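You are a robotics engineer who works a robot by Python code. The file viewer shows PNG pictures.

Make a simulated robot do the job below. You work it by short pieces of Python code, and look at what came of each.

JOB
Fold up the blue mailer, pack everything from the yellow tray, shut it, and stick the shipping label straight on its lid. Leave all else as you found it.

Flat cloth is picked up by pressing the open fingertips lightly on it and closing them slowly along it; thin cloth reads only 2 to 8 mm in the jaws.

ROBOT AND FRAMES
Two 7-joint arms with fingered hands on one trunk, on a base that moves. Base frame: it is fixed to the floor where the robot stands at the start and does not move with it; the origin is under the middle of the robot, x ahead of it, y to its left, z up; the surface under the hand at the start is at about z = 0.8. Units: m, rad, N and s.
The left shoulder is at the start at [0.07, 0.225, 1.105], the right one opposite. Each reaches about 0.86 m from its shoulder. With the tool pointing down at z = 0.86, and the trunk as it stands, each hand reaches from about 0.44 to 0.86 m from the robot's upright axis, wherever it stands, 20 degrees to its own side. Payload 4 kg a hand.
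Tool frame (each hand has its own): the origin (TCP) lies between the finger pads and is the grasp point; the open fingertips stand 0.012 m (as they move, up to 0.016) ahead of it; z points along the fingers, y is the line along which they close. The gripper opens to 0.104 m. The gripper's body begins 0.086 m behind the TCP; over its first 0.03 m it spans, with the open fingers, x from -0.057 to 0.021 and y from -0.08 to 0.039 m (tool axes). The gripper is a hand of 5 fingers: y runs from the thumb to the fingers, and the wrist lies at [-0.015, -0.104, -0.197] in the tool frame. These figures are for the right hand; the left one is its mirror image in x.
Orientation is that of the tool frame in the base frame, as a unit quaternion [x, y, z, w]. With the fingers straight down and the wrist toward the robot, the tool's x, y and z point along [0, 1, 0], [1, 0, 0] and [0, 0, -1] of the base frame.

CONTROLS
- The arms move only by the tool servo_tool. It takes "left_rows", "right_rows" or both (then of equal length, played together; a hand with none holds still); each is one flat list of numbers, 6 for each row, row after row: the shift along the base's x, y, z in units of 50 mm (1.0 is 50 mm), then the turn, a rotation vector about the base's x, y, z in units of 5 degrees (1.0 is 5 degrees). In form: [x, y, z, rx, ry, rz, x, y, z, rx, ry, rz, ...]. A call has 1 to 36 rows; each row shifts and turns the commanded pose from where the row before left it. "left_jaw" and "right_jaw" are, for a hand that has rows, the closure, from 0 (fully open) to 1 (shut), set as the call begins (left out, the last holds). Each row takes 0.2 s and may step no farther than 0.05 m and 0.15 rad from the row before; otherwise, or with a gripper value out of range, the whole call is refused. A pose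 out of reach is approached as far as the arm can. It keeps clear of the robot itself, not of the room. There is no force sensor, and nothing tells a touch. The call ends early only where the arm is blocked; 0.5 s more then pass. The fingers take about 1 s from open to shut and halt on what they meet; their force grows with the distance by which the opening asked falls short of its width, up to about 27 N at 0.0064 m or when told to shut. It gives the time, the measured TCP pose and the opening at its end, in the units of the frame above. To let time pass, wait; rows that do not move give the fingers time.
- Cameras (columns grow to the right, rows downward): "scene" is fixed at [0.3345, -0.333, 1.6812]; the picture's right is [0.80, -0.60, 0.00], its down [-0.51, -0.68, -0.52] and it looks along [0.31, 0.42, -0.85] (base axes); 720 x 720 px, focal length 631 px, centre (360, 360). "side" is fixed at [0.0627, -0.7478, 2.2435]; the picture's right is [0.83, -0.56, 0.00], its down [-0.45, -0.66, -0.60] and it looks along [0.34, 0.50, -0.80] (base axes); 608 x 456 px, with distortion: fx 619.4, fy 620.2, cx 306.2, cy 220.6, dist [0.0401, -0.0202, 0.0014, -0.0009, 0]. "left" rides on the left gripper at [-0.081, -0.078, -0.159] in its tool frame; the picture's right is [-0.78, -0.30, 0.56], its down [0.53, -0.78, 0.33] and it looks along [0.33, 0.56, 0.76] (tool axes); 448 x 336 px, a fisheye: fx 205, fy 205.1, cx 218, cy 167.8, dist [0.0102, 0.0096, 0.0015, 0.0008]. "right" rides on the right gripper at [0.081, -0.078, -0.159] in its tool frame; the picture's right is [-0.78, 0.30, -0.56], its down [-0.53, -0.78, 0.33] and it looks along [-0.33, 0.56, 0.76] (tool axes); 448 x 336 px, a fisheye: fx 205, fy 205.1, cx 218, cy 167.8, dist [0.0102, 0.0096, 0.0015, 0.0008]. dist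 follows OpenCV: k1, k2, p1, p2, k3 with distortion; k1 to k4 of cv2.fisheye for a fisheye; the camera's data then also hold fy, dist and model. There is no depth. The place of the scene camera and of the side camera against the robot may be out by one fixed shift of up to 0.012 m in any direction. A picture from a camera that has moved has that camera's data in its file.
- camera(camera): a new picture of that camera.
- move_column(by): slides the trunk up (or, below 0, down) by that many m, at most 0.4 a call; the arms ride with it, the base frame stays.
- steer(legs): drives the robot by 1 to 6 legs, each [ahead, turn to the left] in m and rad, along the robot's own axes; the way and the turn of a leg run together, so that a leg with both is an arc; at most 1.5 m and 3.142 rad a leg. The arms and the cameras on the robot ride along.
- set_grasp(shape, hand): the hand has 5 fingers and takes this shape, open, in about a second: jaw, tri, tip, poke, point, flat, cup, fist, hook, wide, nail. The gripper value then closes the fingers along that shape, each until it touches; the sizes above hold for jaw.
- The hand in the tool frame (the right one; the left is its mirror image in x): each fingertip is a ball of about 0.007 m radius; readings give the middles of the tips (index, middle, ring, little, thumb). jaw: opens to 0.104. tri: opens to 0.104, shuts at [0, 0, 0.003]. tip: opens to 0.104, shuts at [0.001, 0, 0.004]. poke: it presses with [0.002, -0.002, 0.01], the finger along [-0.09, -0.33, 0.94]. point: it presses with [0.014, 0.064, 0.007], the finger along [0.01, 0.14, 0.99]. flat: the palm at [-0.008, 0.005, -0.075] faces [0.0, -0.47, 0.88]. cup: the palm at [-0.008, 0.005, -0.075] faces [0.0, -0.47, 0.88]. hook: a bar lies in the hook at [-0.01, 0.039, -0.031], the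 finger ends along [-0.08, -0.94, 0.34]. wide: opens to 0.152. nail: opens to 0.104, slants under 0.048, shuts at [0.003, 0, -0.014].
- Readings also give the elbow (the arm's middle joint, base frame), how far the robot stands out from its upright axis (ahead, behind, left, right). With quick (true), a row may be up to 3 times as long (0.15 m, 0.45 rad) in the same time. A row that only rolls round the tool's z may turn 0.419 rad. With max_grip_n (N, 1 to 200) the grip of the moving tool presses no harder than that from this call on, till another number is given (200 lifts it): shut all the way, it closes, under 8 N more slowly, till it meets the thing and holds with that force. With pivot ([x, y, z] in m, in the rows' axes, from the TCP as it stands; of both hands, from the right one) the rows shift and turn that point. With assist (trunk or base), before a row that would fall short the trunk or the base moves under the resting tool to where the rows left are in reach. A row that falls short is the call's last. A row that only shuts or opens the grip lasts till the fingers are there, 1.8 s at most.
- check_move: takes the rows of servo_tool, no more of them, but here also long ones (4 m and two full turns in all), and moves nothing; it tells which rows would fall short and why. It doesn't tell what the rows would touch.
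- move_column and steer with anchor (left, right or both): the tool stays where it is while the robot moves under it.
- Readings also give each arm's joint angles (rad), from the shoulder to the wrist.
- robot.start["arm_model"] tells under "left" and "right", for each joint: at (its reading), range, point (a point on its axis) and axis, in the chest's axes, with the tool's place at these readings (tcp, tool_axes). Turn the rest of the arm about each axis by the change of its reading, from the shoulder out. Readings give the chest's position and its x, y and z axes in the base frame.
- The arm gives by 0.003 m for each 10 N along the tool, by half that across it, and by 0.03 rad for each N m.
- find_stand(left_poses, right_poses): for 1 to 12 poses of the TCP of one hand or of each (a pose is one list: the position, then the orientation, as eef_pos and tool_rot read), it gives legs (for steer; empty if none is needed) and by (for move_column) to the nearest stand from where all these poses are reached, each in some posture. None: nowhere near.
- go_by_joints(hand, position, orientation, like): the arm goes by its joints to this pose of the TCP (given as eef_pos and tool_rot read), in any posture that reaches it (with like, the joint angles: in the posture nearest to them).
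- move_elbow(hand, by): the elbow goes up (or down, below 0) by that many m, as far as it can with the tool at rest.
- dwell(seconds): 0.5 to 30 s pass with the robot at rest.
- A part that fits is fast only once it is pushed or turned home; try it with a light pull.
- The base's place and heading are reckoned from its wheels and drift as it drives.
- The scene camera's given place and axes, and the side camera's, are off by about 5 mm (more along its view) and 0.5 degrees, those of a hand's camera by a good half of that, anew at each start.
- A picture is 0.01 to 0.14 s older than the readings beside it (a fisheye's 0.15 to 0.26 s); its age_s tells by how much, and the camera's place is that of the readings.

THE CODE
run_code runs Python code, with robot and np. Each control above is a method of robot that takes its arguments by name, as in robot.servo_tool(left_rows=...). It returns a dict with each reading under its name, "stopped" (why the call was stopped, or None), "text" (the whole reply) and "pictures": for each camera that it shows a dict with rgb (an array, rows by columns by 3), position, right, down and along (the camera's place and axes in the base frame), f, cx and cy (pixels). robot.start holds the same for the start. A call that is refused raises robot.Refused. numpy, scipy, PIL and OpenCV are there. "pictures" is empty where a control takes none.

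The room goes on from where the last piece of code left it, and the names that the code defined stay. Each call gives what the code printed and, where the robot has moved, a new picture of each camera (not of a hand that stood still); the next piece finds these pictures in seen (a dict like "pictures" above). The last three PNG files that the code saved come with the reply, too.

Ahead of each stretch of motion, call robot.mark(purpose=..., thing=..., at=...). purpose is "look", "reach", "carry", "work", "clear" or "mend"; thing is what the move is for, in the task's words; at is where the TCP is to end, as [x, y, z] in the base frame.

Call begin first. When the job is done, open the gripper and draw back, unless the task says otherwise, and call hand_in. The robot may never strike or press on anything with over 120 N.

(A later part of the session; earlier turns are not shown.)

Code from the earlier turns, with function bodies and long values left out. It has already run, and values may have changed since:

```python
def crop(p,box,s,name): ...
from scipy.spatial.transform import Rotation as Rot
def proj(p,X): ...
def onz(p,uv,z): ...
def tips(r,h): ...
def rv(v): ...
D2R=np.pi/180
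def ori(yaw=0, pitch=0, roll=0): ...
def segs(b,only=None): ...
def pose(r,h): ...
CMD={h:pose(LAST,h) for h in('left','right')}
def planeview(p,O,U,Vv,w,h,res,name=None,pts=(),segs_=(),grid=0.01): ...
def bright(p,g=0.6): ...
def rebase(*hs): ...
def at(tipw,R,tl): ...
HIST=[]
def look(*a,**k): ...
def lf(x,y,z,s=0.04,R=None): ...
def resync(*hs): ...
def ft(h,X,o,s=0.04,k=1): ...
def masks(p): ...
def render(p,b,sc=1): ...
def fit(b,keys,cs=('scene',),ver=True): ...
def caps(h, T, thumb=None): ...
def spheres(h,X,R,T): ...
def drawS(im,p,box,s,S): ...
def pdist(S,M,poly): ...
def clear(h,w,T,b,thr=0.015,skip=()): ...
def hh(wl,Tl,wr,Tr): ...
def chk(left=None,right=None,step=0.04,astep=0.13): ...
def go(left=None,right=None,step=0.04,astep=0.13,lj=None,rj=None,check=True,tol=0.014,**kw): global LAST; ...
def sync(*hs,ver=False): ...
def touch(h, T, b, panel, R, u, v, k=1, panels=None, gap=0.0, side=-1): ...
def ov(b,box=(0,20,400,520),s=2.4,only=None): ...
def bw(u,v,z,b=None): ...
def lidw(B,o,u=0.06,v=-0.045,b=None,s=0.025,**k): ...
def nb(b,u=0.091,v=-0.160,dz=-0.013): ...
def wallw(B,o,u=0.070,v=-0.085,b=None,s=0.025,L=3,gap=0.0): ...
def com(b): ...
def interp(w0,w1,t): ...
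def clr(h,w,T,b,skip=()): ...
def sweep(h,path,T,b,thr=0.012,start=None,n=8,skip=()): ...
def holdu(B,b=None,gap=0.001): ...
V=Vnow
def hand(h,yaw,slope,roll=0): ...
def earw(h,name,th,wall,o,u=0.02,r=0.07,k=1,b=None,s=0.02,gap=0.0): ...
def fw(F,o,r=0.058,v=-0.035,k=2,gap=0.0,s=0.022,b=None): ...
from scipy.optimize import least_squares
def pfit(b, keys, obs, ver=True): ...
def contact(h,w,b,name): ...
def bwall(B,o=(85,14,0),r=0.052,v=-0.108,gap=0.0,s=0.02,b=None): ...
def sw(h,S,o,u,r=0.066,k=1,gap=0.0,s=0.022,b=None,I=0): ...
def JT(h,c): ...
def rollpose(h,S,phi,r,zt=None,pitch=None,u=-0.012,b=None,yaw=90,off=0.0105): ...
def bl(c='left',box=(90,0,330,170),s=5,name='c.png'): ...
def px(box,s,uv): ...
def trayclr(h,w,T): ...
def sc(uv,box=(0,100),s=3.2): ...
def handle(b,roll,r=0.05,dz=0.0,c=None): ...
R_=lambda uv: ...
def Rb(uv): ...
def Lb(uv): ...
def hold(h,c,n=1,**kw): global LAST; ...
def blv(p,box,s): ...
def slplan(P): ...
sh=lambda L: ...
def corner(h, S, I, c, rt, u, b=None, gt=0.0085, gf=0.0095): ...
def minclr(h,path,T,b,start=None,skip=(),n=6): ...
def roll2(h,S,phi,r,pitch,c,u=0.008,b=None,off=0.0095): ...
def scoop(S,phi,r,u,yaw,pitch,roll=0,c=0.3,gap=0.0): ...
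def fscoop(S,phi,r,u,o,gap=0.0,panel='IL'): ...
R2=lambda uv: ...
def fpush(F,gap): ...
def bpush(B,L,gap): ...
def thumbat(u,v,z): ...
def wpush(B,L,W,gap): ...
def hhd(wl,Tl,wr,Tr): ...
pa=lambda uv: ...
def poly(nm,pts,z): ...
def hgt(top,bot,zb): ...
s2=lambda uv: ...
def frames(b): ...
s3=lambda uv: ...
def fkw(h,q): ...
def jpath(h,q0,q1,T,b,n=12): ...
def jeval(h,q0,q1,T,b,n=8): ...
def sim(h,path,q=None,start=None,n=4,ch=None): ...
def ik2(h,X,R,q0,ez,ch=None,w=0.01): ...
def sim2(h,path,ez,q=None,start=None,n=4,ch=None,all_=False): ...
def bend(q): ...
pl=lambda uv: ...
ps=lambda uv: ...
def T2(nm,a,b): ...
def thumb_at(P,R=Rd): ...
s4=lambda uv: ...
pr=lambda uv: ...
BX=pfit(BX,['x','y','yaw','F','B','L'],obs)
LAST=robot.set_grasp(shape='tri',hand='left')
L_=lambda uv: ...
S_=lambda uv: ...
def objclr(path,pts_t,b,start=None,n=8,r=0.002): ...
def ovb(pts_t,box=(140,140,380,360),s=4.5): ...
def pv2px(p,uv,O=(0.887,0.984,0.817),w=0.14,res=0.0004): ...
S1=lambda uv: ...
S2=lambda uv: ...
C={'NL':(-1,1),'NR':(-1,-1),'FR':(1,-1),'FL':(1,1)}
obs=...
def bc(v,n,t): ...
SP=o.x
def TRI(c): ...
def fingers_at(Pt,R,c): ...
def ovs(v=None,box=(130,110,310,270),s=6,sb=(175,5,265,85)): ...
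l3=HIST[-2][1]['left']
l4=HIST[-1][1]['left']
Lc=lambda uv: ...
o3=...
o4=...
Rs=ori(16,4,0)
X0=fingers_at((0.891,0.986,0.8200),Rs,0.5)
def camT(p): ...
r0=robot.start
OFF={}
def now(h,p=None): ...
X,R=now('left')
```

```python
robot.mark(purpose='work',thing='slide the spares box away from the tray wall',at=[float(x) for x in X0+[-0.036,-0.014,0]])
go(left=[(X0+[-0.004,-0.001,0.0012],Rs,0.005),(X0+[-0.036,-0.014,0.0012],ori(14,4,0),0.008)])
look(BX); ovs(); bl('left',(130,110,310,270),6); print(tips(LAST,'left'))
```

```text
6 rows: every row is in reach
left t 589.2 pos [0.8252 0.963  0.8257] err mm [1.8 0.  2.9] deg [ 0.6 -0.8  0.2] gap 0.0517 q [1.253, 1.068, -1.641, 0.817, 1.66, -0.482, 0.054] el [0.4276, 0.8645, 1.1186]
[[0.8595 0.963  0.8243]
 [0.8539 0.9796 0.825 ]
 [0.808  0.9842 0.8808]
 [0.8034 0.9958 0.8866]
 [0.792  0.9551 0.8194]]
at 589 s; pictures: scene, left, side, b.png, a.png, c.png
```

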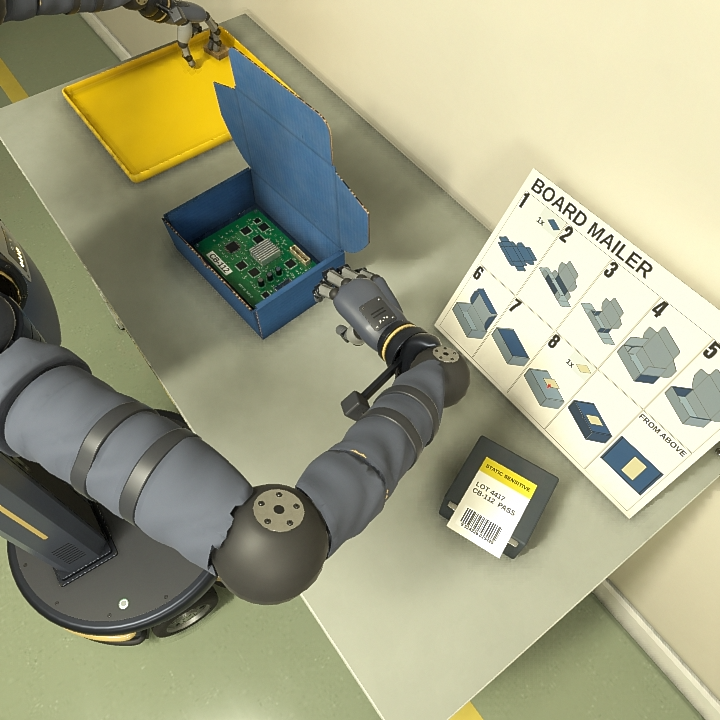

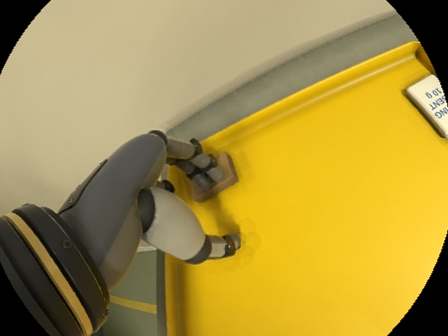

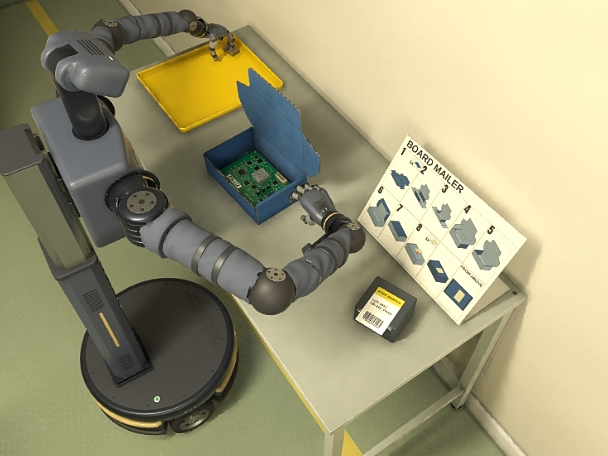

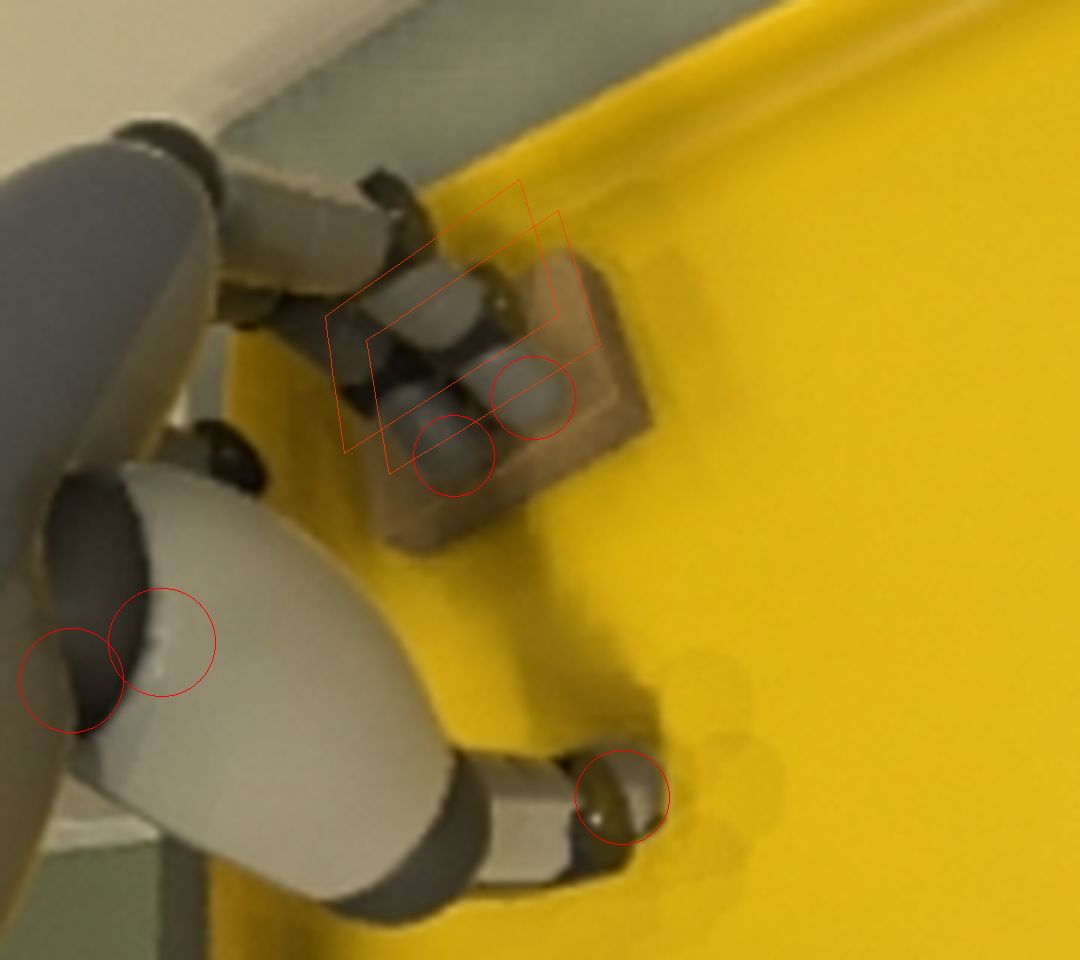

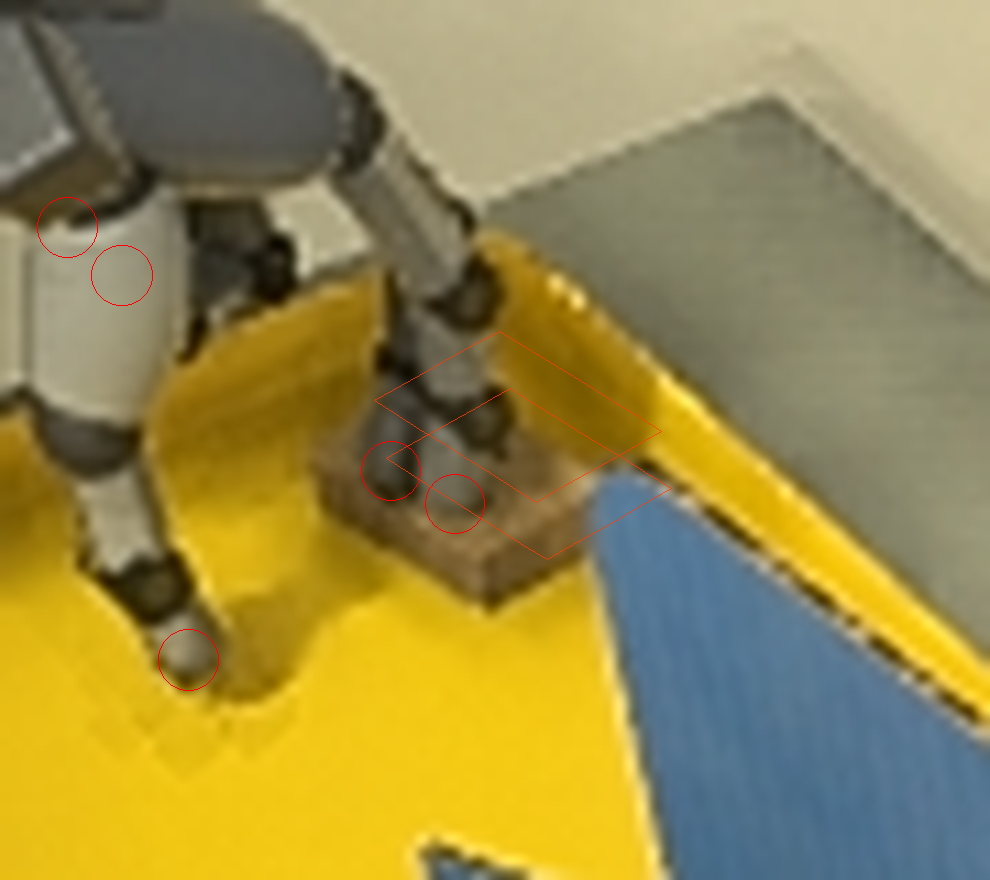

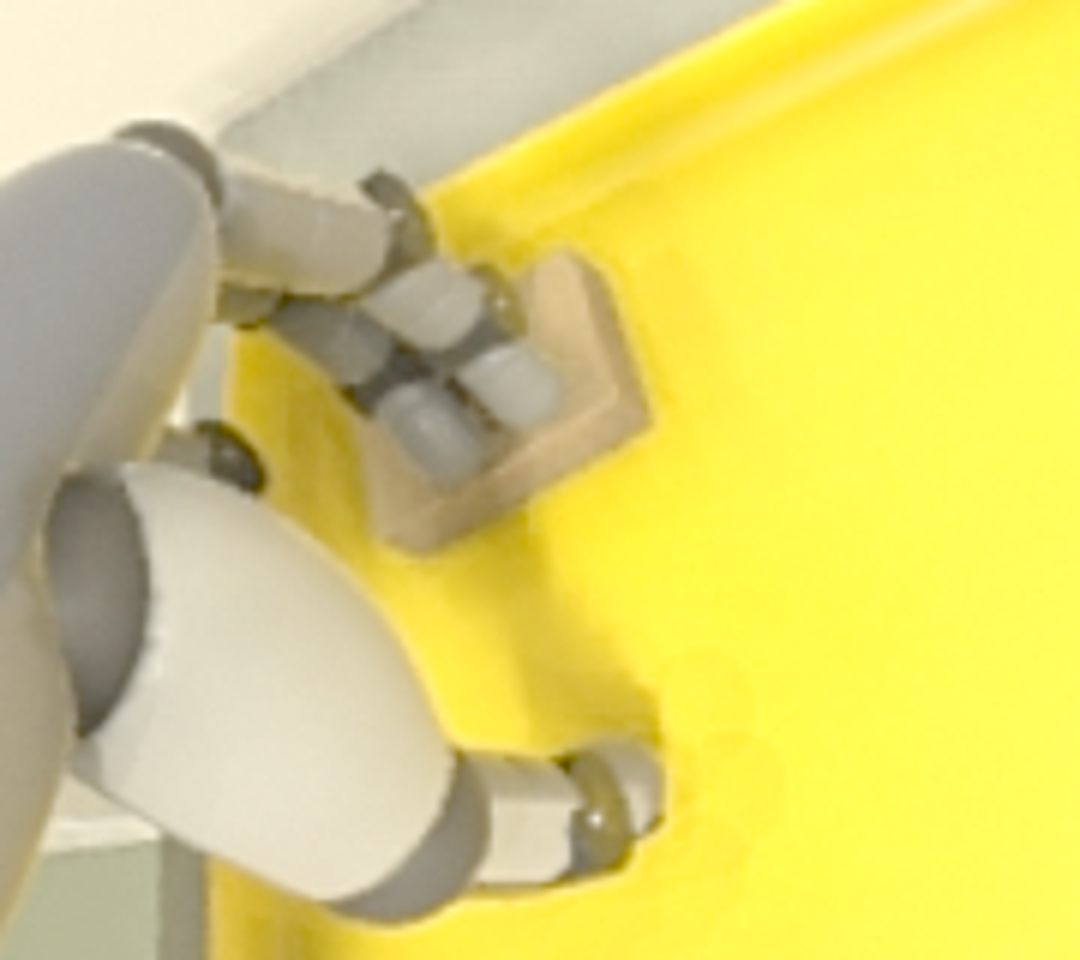

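```python
l5=V['left']; Sc=lambda uv:px((175,5,265,85),11,uv)
ob=[(l5,'FR',1,Lc((567,248))),(l5,'NR',1,Lc((615,397))),(l5,'NR',0,Lc((655,425))),(l5,'FR',0,Lc((600,275))),(l5,'NL',1,Lc((382,540))),(l5,'NL',0,Lc((425,558))),
(V['scene'],'NR',0,Sc((490,612))),(V['scene'],'NR',1,Sc((478,558))),(V['scene'],'NL',1,Sc((308,462))),(V['scene'],'NL',0,Sc((322,512)))]
mk=lambda v:np.r_[v,0.0342,0.0535,0.8183,0.8055]
o=least_squares(lambda v:np.concatenate([proj(p,bc(mk(v),n,t))-np.array(uv) for p,n,t,uv in ob]),SP[:3],x_scale=[.01,.01,5]); SP=mk(o.x); print(np.round(SP,4),np.round(o.fun,1))
print({n:np.round(bc(SP,n,1),3) for n in C})
for uv in [(440,182),(600,92),(780,5)]: print(onz(l5,Lc(uv),0.826))
Rq=ori(SP[2]+1,3,0); Xq=np.array([SP[0],SP[1],0.8172]); sim('left',[(Xq+[0,0,0.02],Rq),(Xq,Rq)])
for n,a,b,r in caps('left',TRI(0.55)): 
    if n in('f0','f1'): print(n,np.round(Xq+Rq@a,3),np.round(Xq+Rq@b,3),r)
```

```text
[ 0.869   0.9805 11.9632  0.0342  0.0535  0.8183  0.8055] [-0.3  0.  -0.1 -0.1 -0.2 -0.3  0.6  0.6 -0.5  0.1 -0.2  0.2  0.3  0.7  0.4  0.4  0.4 -0.3  0.2  0.4]
{'NL': array([0.847, 1.003, 0.818]), 'NR': array([0.858, 0.951, 0.818]), 'FR': array([0.891, 0.958, 0.818]), 'FL': array([0.88 , 1.01 , 0.818])}
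[0.9138 0.9808 0.826 ]
[0.9156 0.9427 0.826 ]
[0.915  0.9051 0.826 ]
[0.869 0.981 0.837] [ 1.28  0.72 -1.42  0.13  1.92 -0.7  -0.53] 3.4 el [0.51 0.79 1.1 ]
[0.869 0.981 0.817] [ 1.24  0.71 -1.42  0.12  1.95 -0.65 -0.54] 6.2 el [0.5  0.78 1.09]
f0 [0.897 0.976 0.889] [0.914 0.981 0.853] 0.009
f0 [0.914 0.981 0.853] [0.9   0.979 0.815] 0.0075
f1 [0.897 0.996 0.887] [0.919 1.001 0.851] 0.009
f1 [0.919 1.001 0.851] [0.897 0.996 0.815] 0.0075
at 589 s; pictures: none, as the robot has not moved
```

```python
Rq=ori(14,5.5,6); ex=rv([0,0,SP[2]*D2R])@np.array([1,0,0.]); 
Pf=np.array([SP[0],SP[1],0])+ex*(0.0171+0.007+0.0035); Xq=fingers_at(Pf+[0,0,0.8180],Rq,0.5); print(Xq,np.round(Xq+TRI(0.5)@Rq.T,4))
robot.mark(purpose='reach',thing='spares box',at=[float(x) for x in Xq])
c0=CMD['left'][0]
go(left=[(c0+[0.003,0,0.011],ori(14,5,2),0.012),(Xq+[0,0,0.014],Rq,0.02),(Xq+[0,0,0.005],Rq,0.009),(Xq,Rq,0.005)])
look(BX); ovs(); bl('left',(130,110,310,270),6); X,R=now('left'); print(X,X+np.array(LAST['left_fingertips'])@R.T)
```

```text
[0.864  0.9783 0.8187] [[0.8979 0.9778 0.8175]
 [0.894  0.9947 0.8185]
 [0.8471 0.9938 0.8773]
 [0.8425 1.004  0.8838]
 [0.8317 0.9708 0.8135]]
6 rows: every row is in reach
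left t 590.8 pos [0.8646 0.9764 0.8187] err mm [ 0.6 -1.9 -0. ] deg [0.2 0.3 0.2] gap 0.0522 q [1.251, 0.843, -1.621, 0.44, 1.763, -0.511, -0.183] el [0.4795, 0.8127, 1.0993]
[0.8635 0.9774 0.8202] [[0.8973 0.9779 0.8181]
 [0.8931 0.9938 0.8205]
 [0.8474 0.9927 0.8775]
 [0.843  1.0036 0.8846]
 [0.83   0.9704 0.8139]]
at 591 s; pictures: scene, left, side, b.png, a.png, c.png
```

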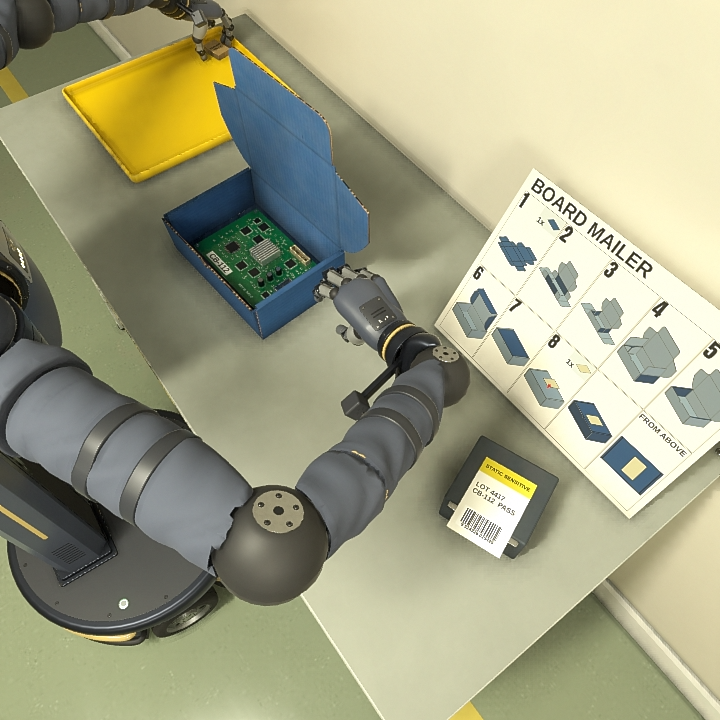

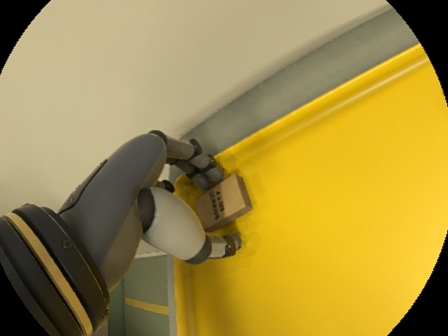

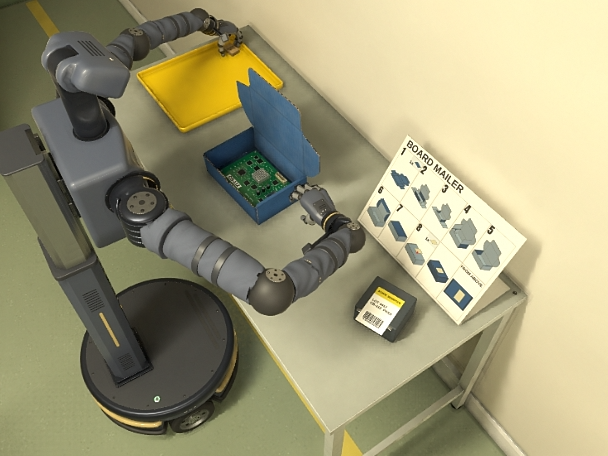

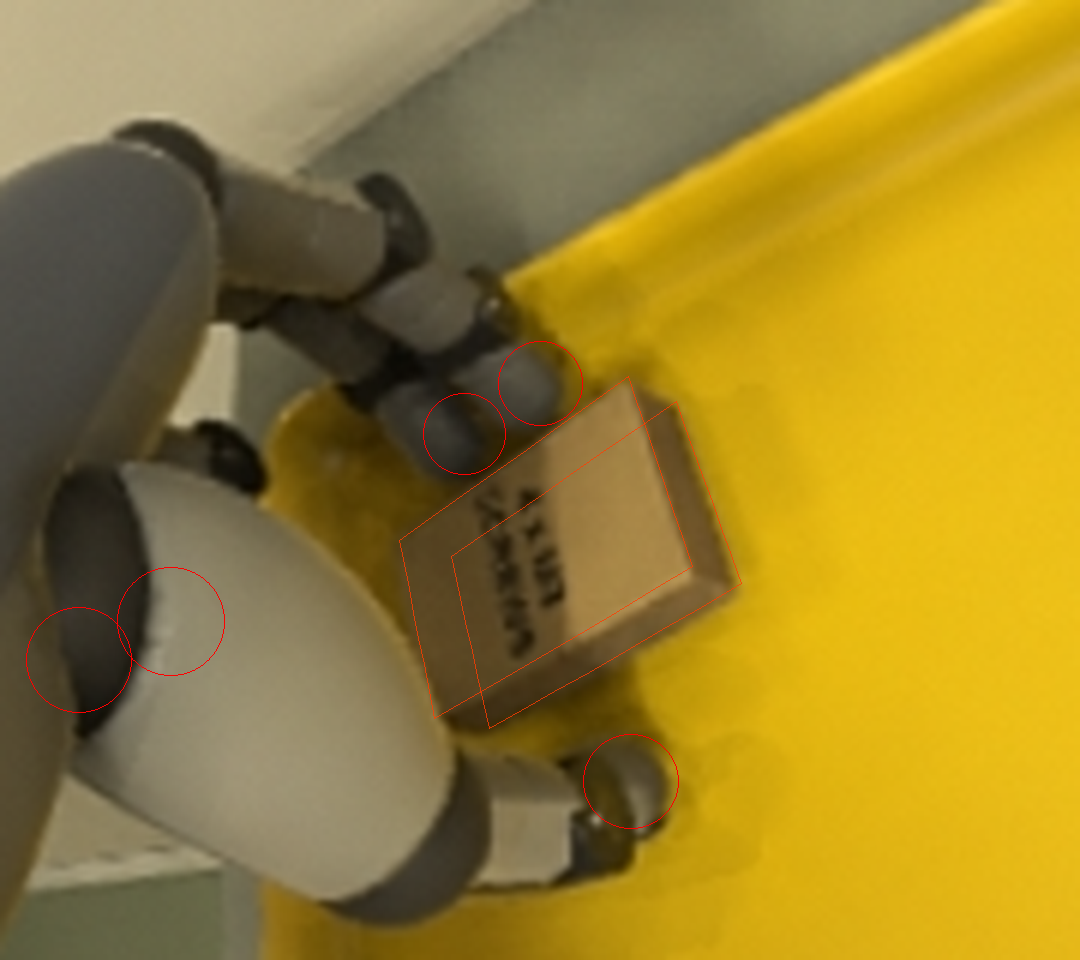

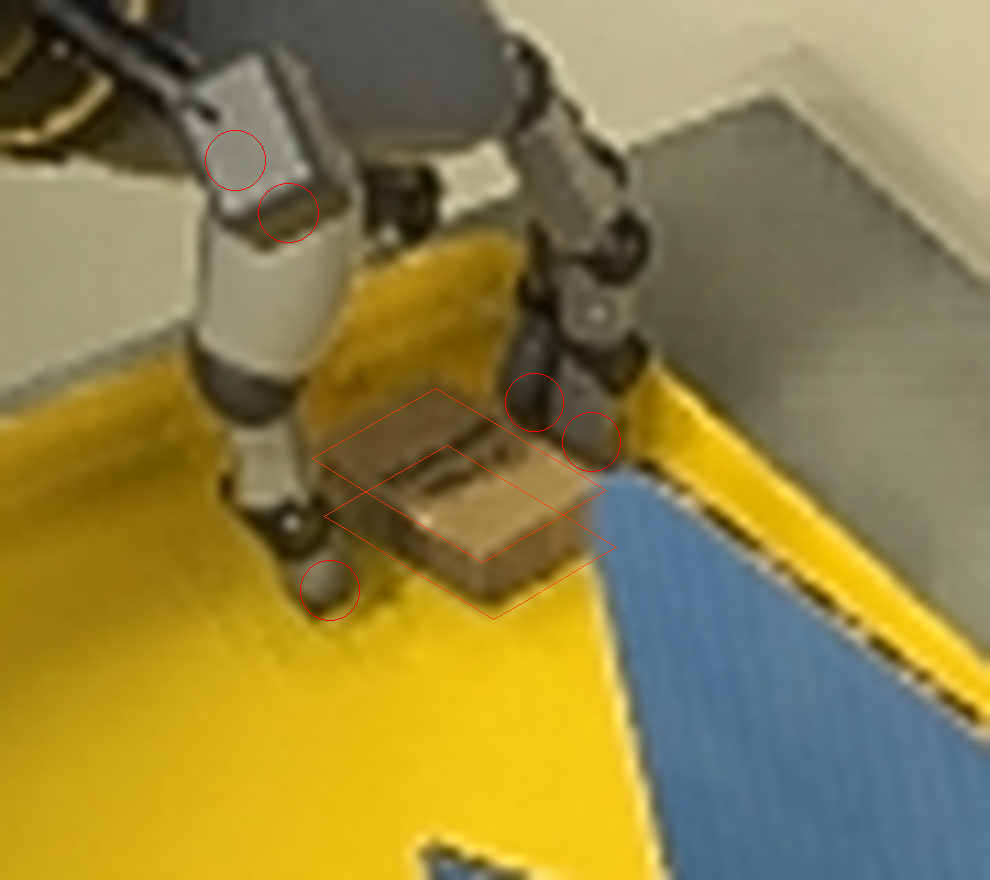

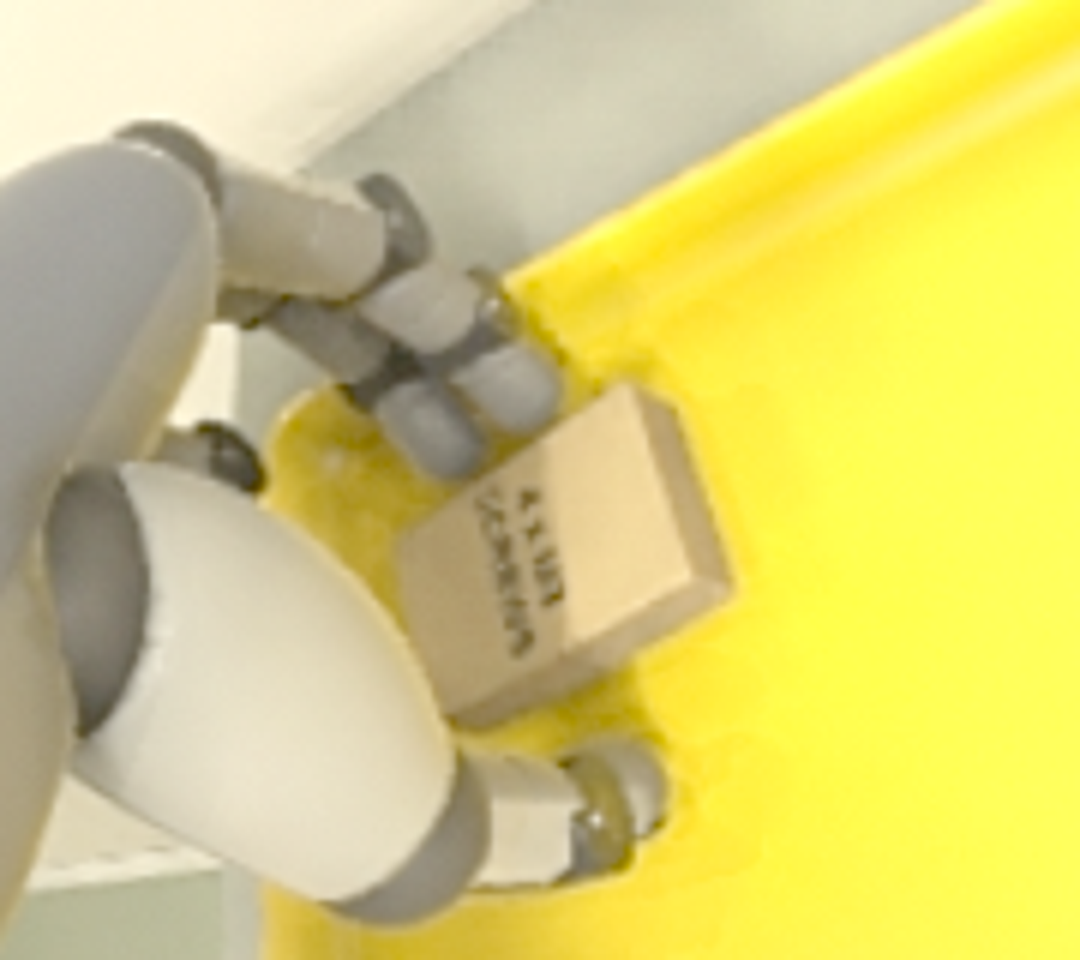

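```python
Rq=ori(13,2.5,4); Xq=np.array([0.856,0.9755,0.8166])
go(left=[(Xq,Rq,0.005)])
hold('left',1.0,1,max_grip_n=9); print(tips(LAST,'left'))
look(BX); ovs(); bl('left',(130,110,310,270),6)
```

```text
2 rows: every row is in reach
left t 591.7 pos [0.8581 0.9748 0.8165] err mm [ 2.1 -0.7 -0.1] deg [0.  0.  0.1] gap 0.05 q [1.241, 0.815, -1.555, 0.356, 1.838, -0.597, -0.312] el [0.4836, 0.8075, 1.0966]
t 593.0 None [0.8562, 0.9751, 0.8177] 0.0317 [[-0.0091, 0.021, 0.004], [0.0077, 0.0192, 0.0038], [0.0254, -0.0066, -0.057], [0.0362, -0.008, -0.0621], [-0.0002, -0.0266, 0.0033]]
[[0.8788 0.9712 0.814 ]
 [0.8733 0.9871 0.8153]
 [0.8426 0.994  0.876 ]
 [0.8387 1.0038 0.8818]
 [0.8304 0.9693 0.8133]]
at 593 s; pictures: scene, left, side, b.png, a.png, c.png
```

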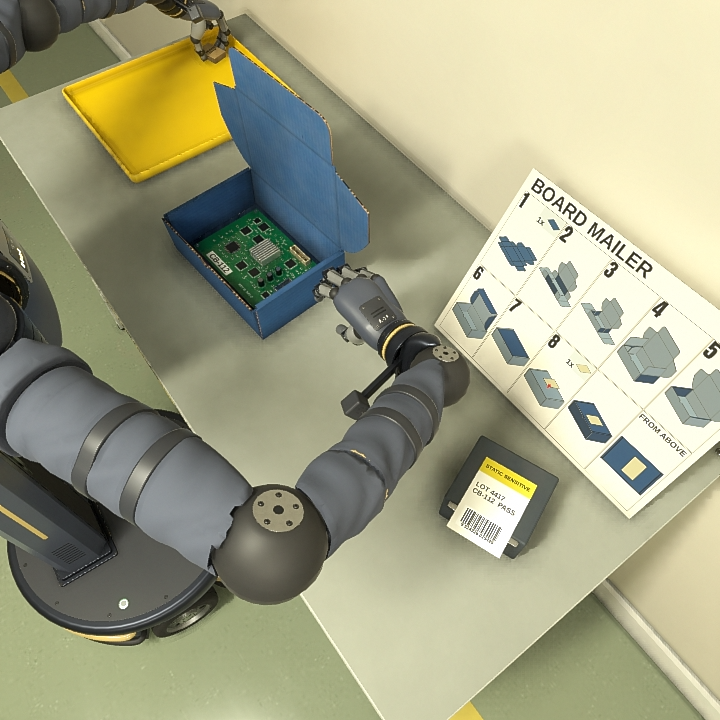

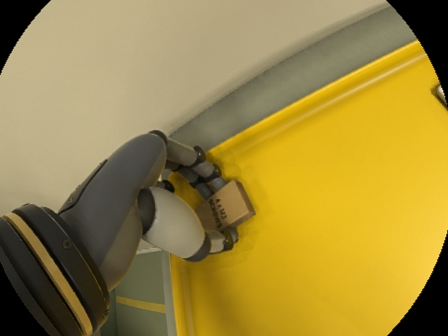

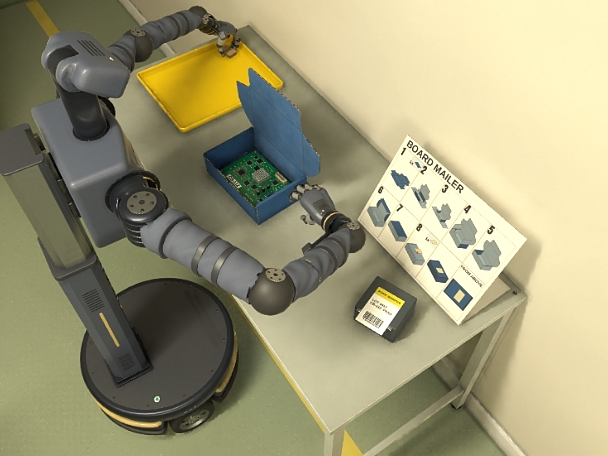

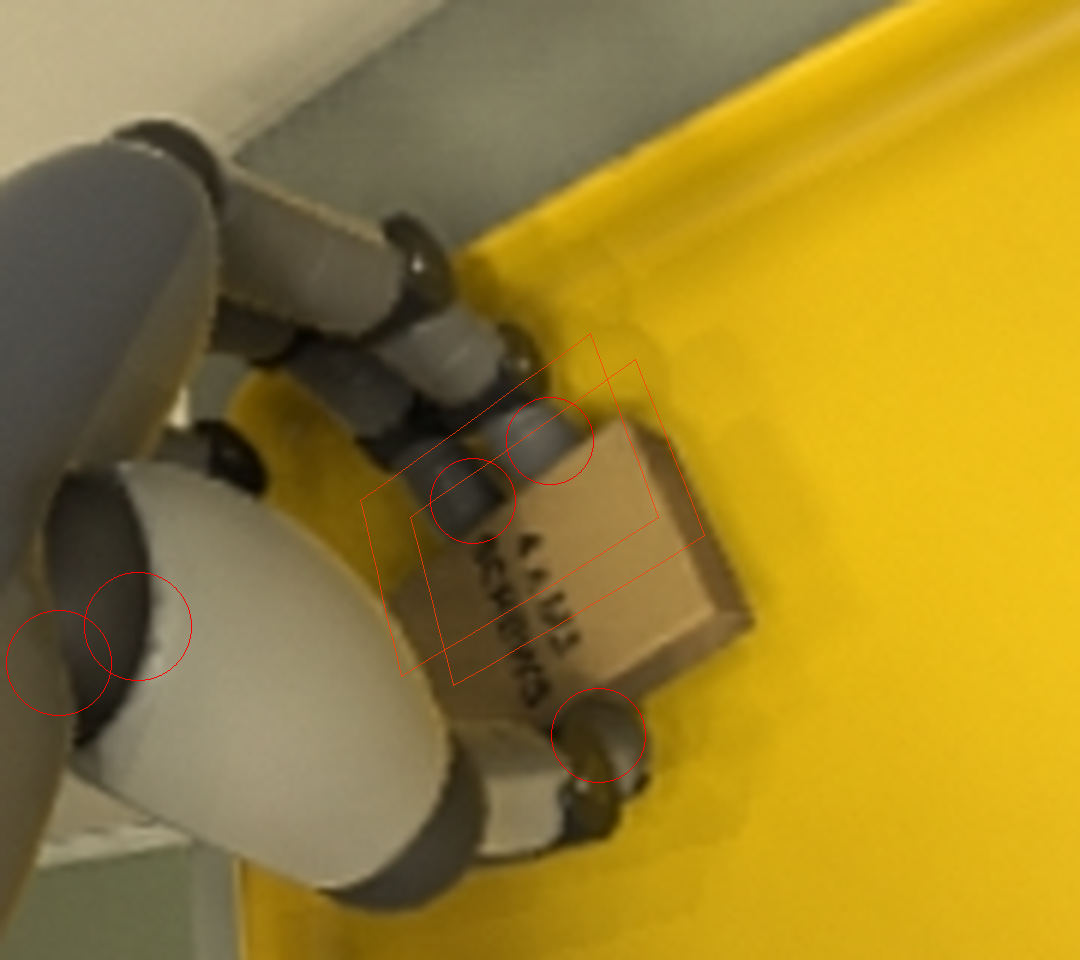

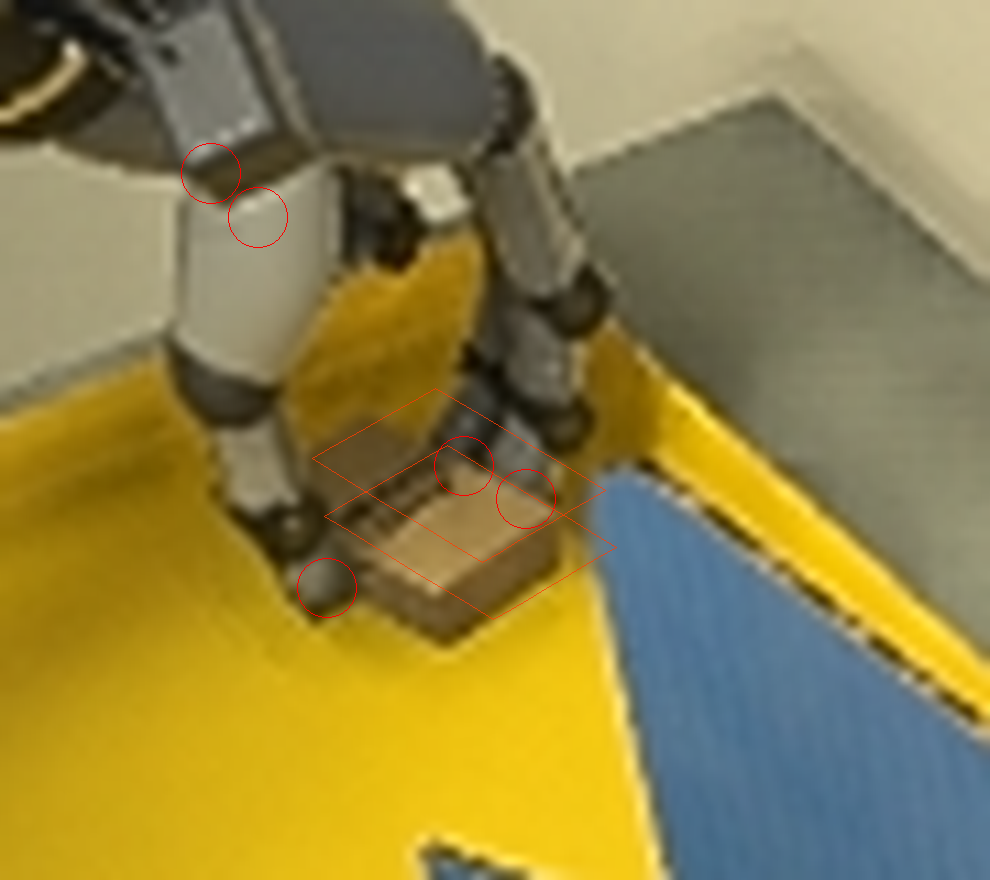

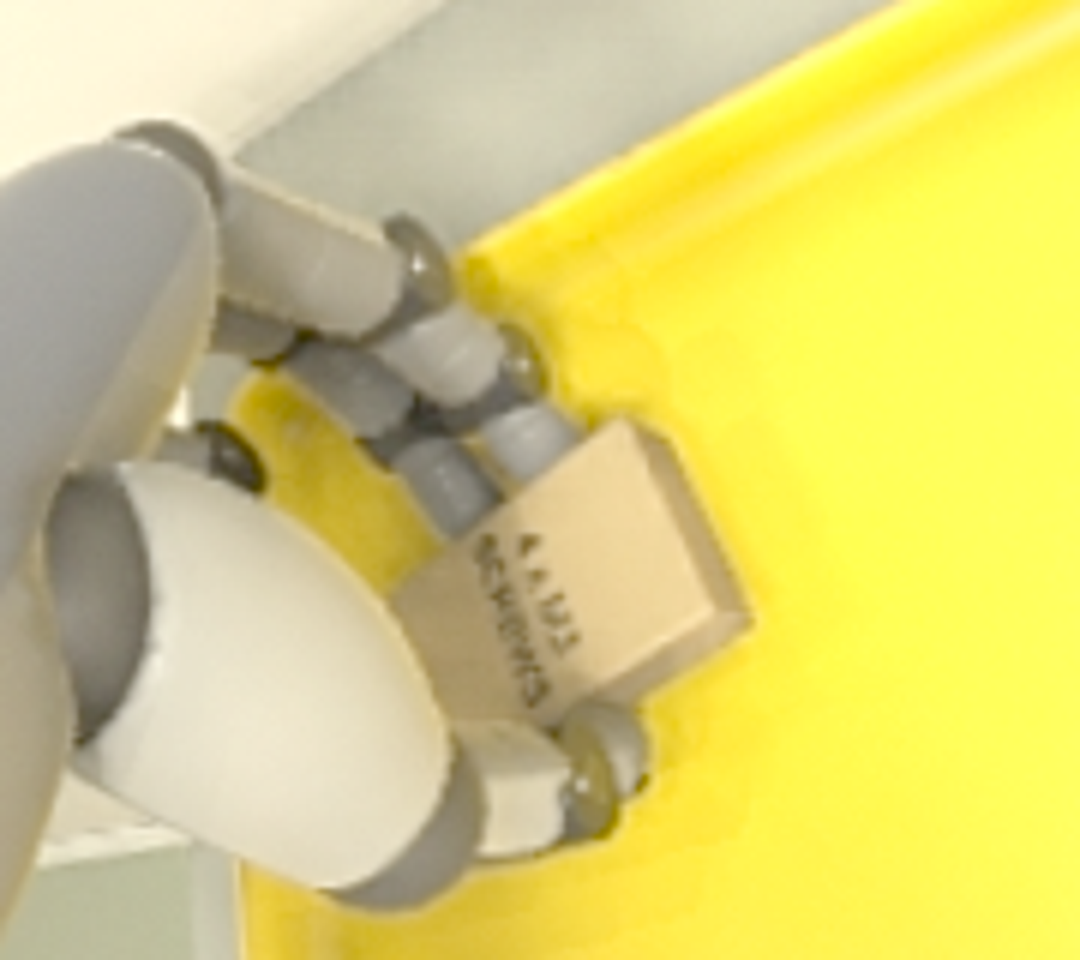

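```python
TS=np.array(LAST['left_fingertips'])
Vb=[v for r,v in HIST if abs(r['time_s']-584.0)<0.3][-1]
G=frames(BX)['floor']; 
planeview([v for r,v in HIST if abs(r['time_s']-578.3)<0.3][-1]['left'],bw(0,0,0.8205),-G[:3,1],G[:3,0],0.28,0.2,0.00025,'a.png',grid=0)
planeview(Vb['scene'],bw(0,0,0.8205),-G[:3,1],G[:3,0],0.28,0.2,0.00025,'b.png',grid=0)
for u,v,p in [(-0.045,-0.008,0),(-0.042,-0.008,-3),(-0.04,0.05,-2),(0.024,0.06,5),(0.015,0.06,3)]:
    R=ori(5.5,p,3); X=bw(u,v,0.835)
    print(u,v,p); sweep('left',[(X,R)],TRI(0.58),BX,0.03,start=(X+[0,0,0.08],R))
```

```text
-0.045 -0.008 0
l 0 [0.572 0.373 0.835] floor:f0 21i@1.0 | F:th 4i@1.0 | table:f0 24@1.0
-0.042 -0.008 -3
l 0 [0.575 0.373 0.835] floor:f0 20i@1.0 | F:th 10i@1.0 | table:f0 23@1.0
-0.04 0.05 -2
l 0 [0.571 0.431 0.835] floor:f0 20i@1.0 | F:th 11i@1.0 | IL:f3 28o@1.0 | table:f0 23@1.0
0.024 0.06 5
l 0 [0.634 0.447 0.835] floor:th 19i@1.0 | B:f1 6i@1.0 | L:f1 5i@0.1 | EBL:f3 18i@1.0 | SL:f3 24i@1.0 | IL:f3 18o@1.0 | table:th 22@1.0
0.015 0.06 3
l 0 [0.625 0.446 0.835] floor:th 20i@1.0 | B:f1 13i@1.0 | L:f1 13i@0.1 | EBL:f3 18i@1.0 | SL:f3 24i@1.0 | IL:f3 18o@1.0 | table:th 23@1.0
at 593 s; pictures: a.png, b.png
```

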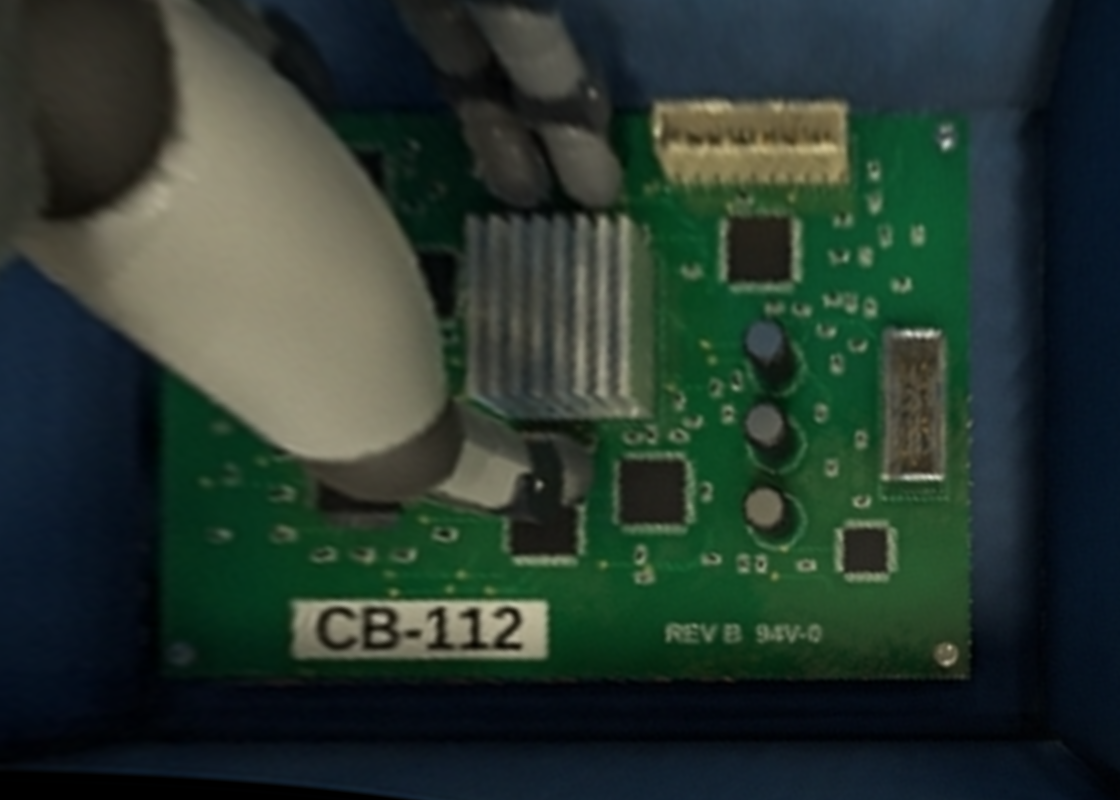

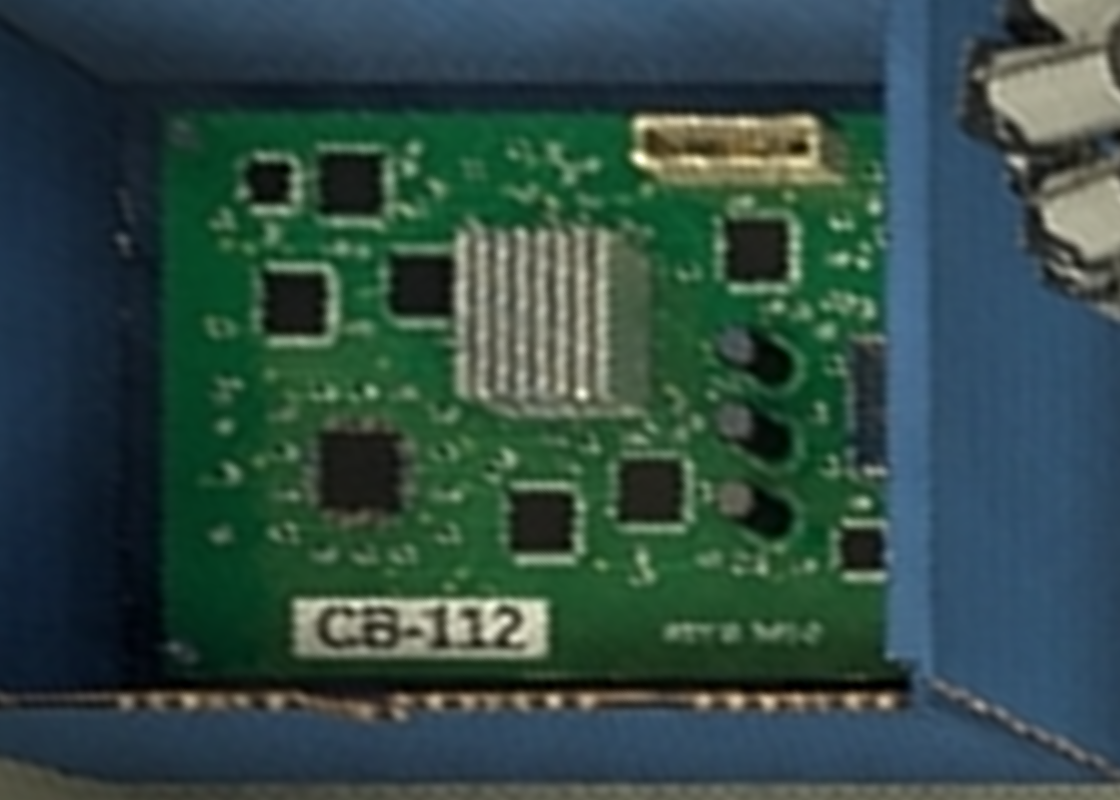

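```python
Rp=ori(1.5,0.5,3.5); Xp=bw(-0.041,-0.002,0.8345)
robot.mark(purpose='carry',thing='spares box into the mailer',at=[float(x) for x in Xp])
pth=[(Xq+[-0.004,-0.002,0.014],Rq,0.008),(Xq+[-0.03,-0.025,0.045],Rq,0.03),(np.array([0.71,0.82,0.90]),ori(8,2,3)),(np.array([0.615,0.67,0.92]),ori(4,0,2)),(np.array([0.598,0.52,0.92]),ori(3,0,2)),(np.array([0.585,0.42,0.915]),ori(2,0,3)),(Xp+[0.003,0.003,0.05],Rp,0.03),(Xp+[0,0,0.012],Rp,0.02)]
sweep('left',pth+[(Xp,Rp)],TS,BX,0.025); sim('left',pth)
go(left=pth,step=0.04)
look(BX); ov(BX,(140,140,380,360),4.5); bl('left',(130,110,310,270),6)
```

```text
l 0 [0.852 0.974 0.831] table:th 6@0.1
l 1 [0.826 0.95  0.862] table:th 22@0.1
l 2 [0.71 0.82 0.9 ] 
l 3 [0.615 0.67  0.92 ] 
l 4 [0.598 0.52  0.92 ] SL:th 21o@1.0 | IL:f0 22o@1.0
l 5 [0.585 0.42  0.915] SL:th 22i@0.1 | IL:th 21o@0.1
l 6 [0.578 0.382 0.885] F:th 19i@1.0
l 7 [0.575 0.379 0.846] F:th 12i@1.0
l 8 [0.575 0.379 0.834] floor:th 20i@1.0 | F:th 8i@1.0 | table:th 23@1.0
[0.852 0.974 0.831] [ 1.3   0.91 -1.63  0.54  1.75 -0.6  -0.15] 0.0 el [0.47 0.83 1.11]
[0.826 0.95  0.862] [ 1.42  1.1  -1.74  0.95  1.48 -0.61  0.22] 0.0 el [0.42 0.87 1.14]
[0.71 0.82 0.9 ] [ 1.51  1.46 -1.73  1.84  0.99 -0.85  0.79] 0.0 el [0.32 0.92 1.16]
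[0.615 0.67  0.92 ] [ 1.52  1.44 -1.71  2.36  0.81 -1.18  1.2 ] 0.0 el [0.32 0.91 1.16]
[0.598 0.52  0.92 ] [ 1.49  0.91 -1.69  2.43  0.75 -1.57  1.64] 0.0 el [0.47 0.83 1.15]
[0.585 0.42  0.915] [ 1.46  0.51 -1.67  2.31  0.79 -1.76  1.83] 0.0 el [0.55 0.72 1.13]
[0.578 0.382 0.885] [ 1.4   0.37 -1.73  2.22  0.71 -1.78  1.89] 0.0 el [0.56 0.68 1.11]
[0.575 0.379 0.846] [ 1.34  0.35 -1.81  2.18  0.62 -1.74  1.91] 0.0 el [0.56 0.67 1.09]
25 rows: every row is in reach
left t 598.5 pos [0.5732 0.3754 0.8451] err mm [-1.8 -4.  -1.4] deg [0.1 0.2 0.2] gap 0.0307 q [1.368, 0.328, -1.855, 2.161, 0.637, -1.709, 1.96] el [0.562, 0.6642, 1.1033]
at 598 s; pictures: scene, left, side, a.png, b.png, c.png
```

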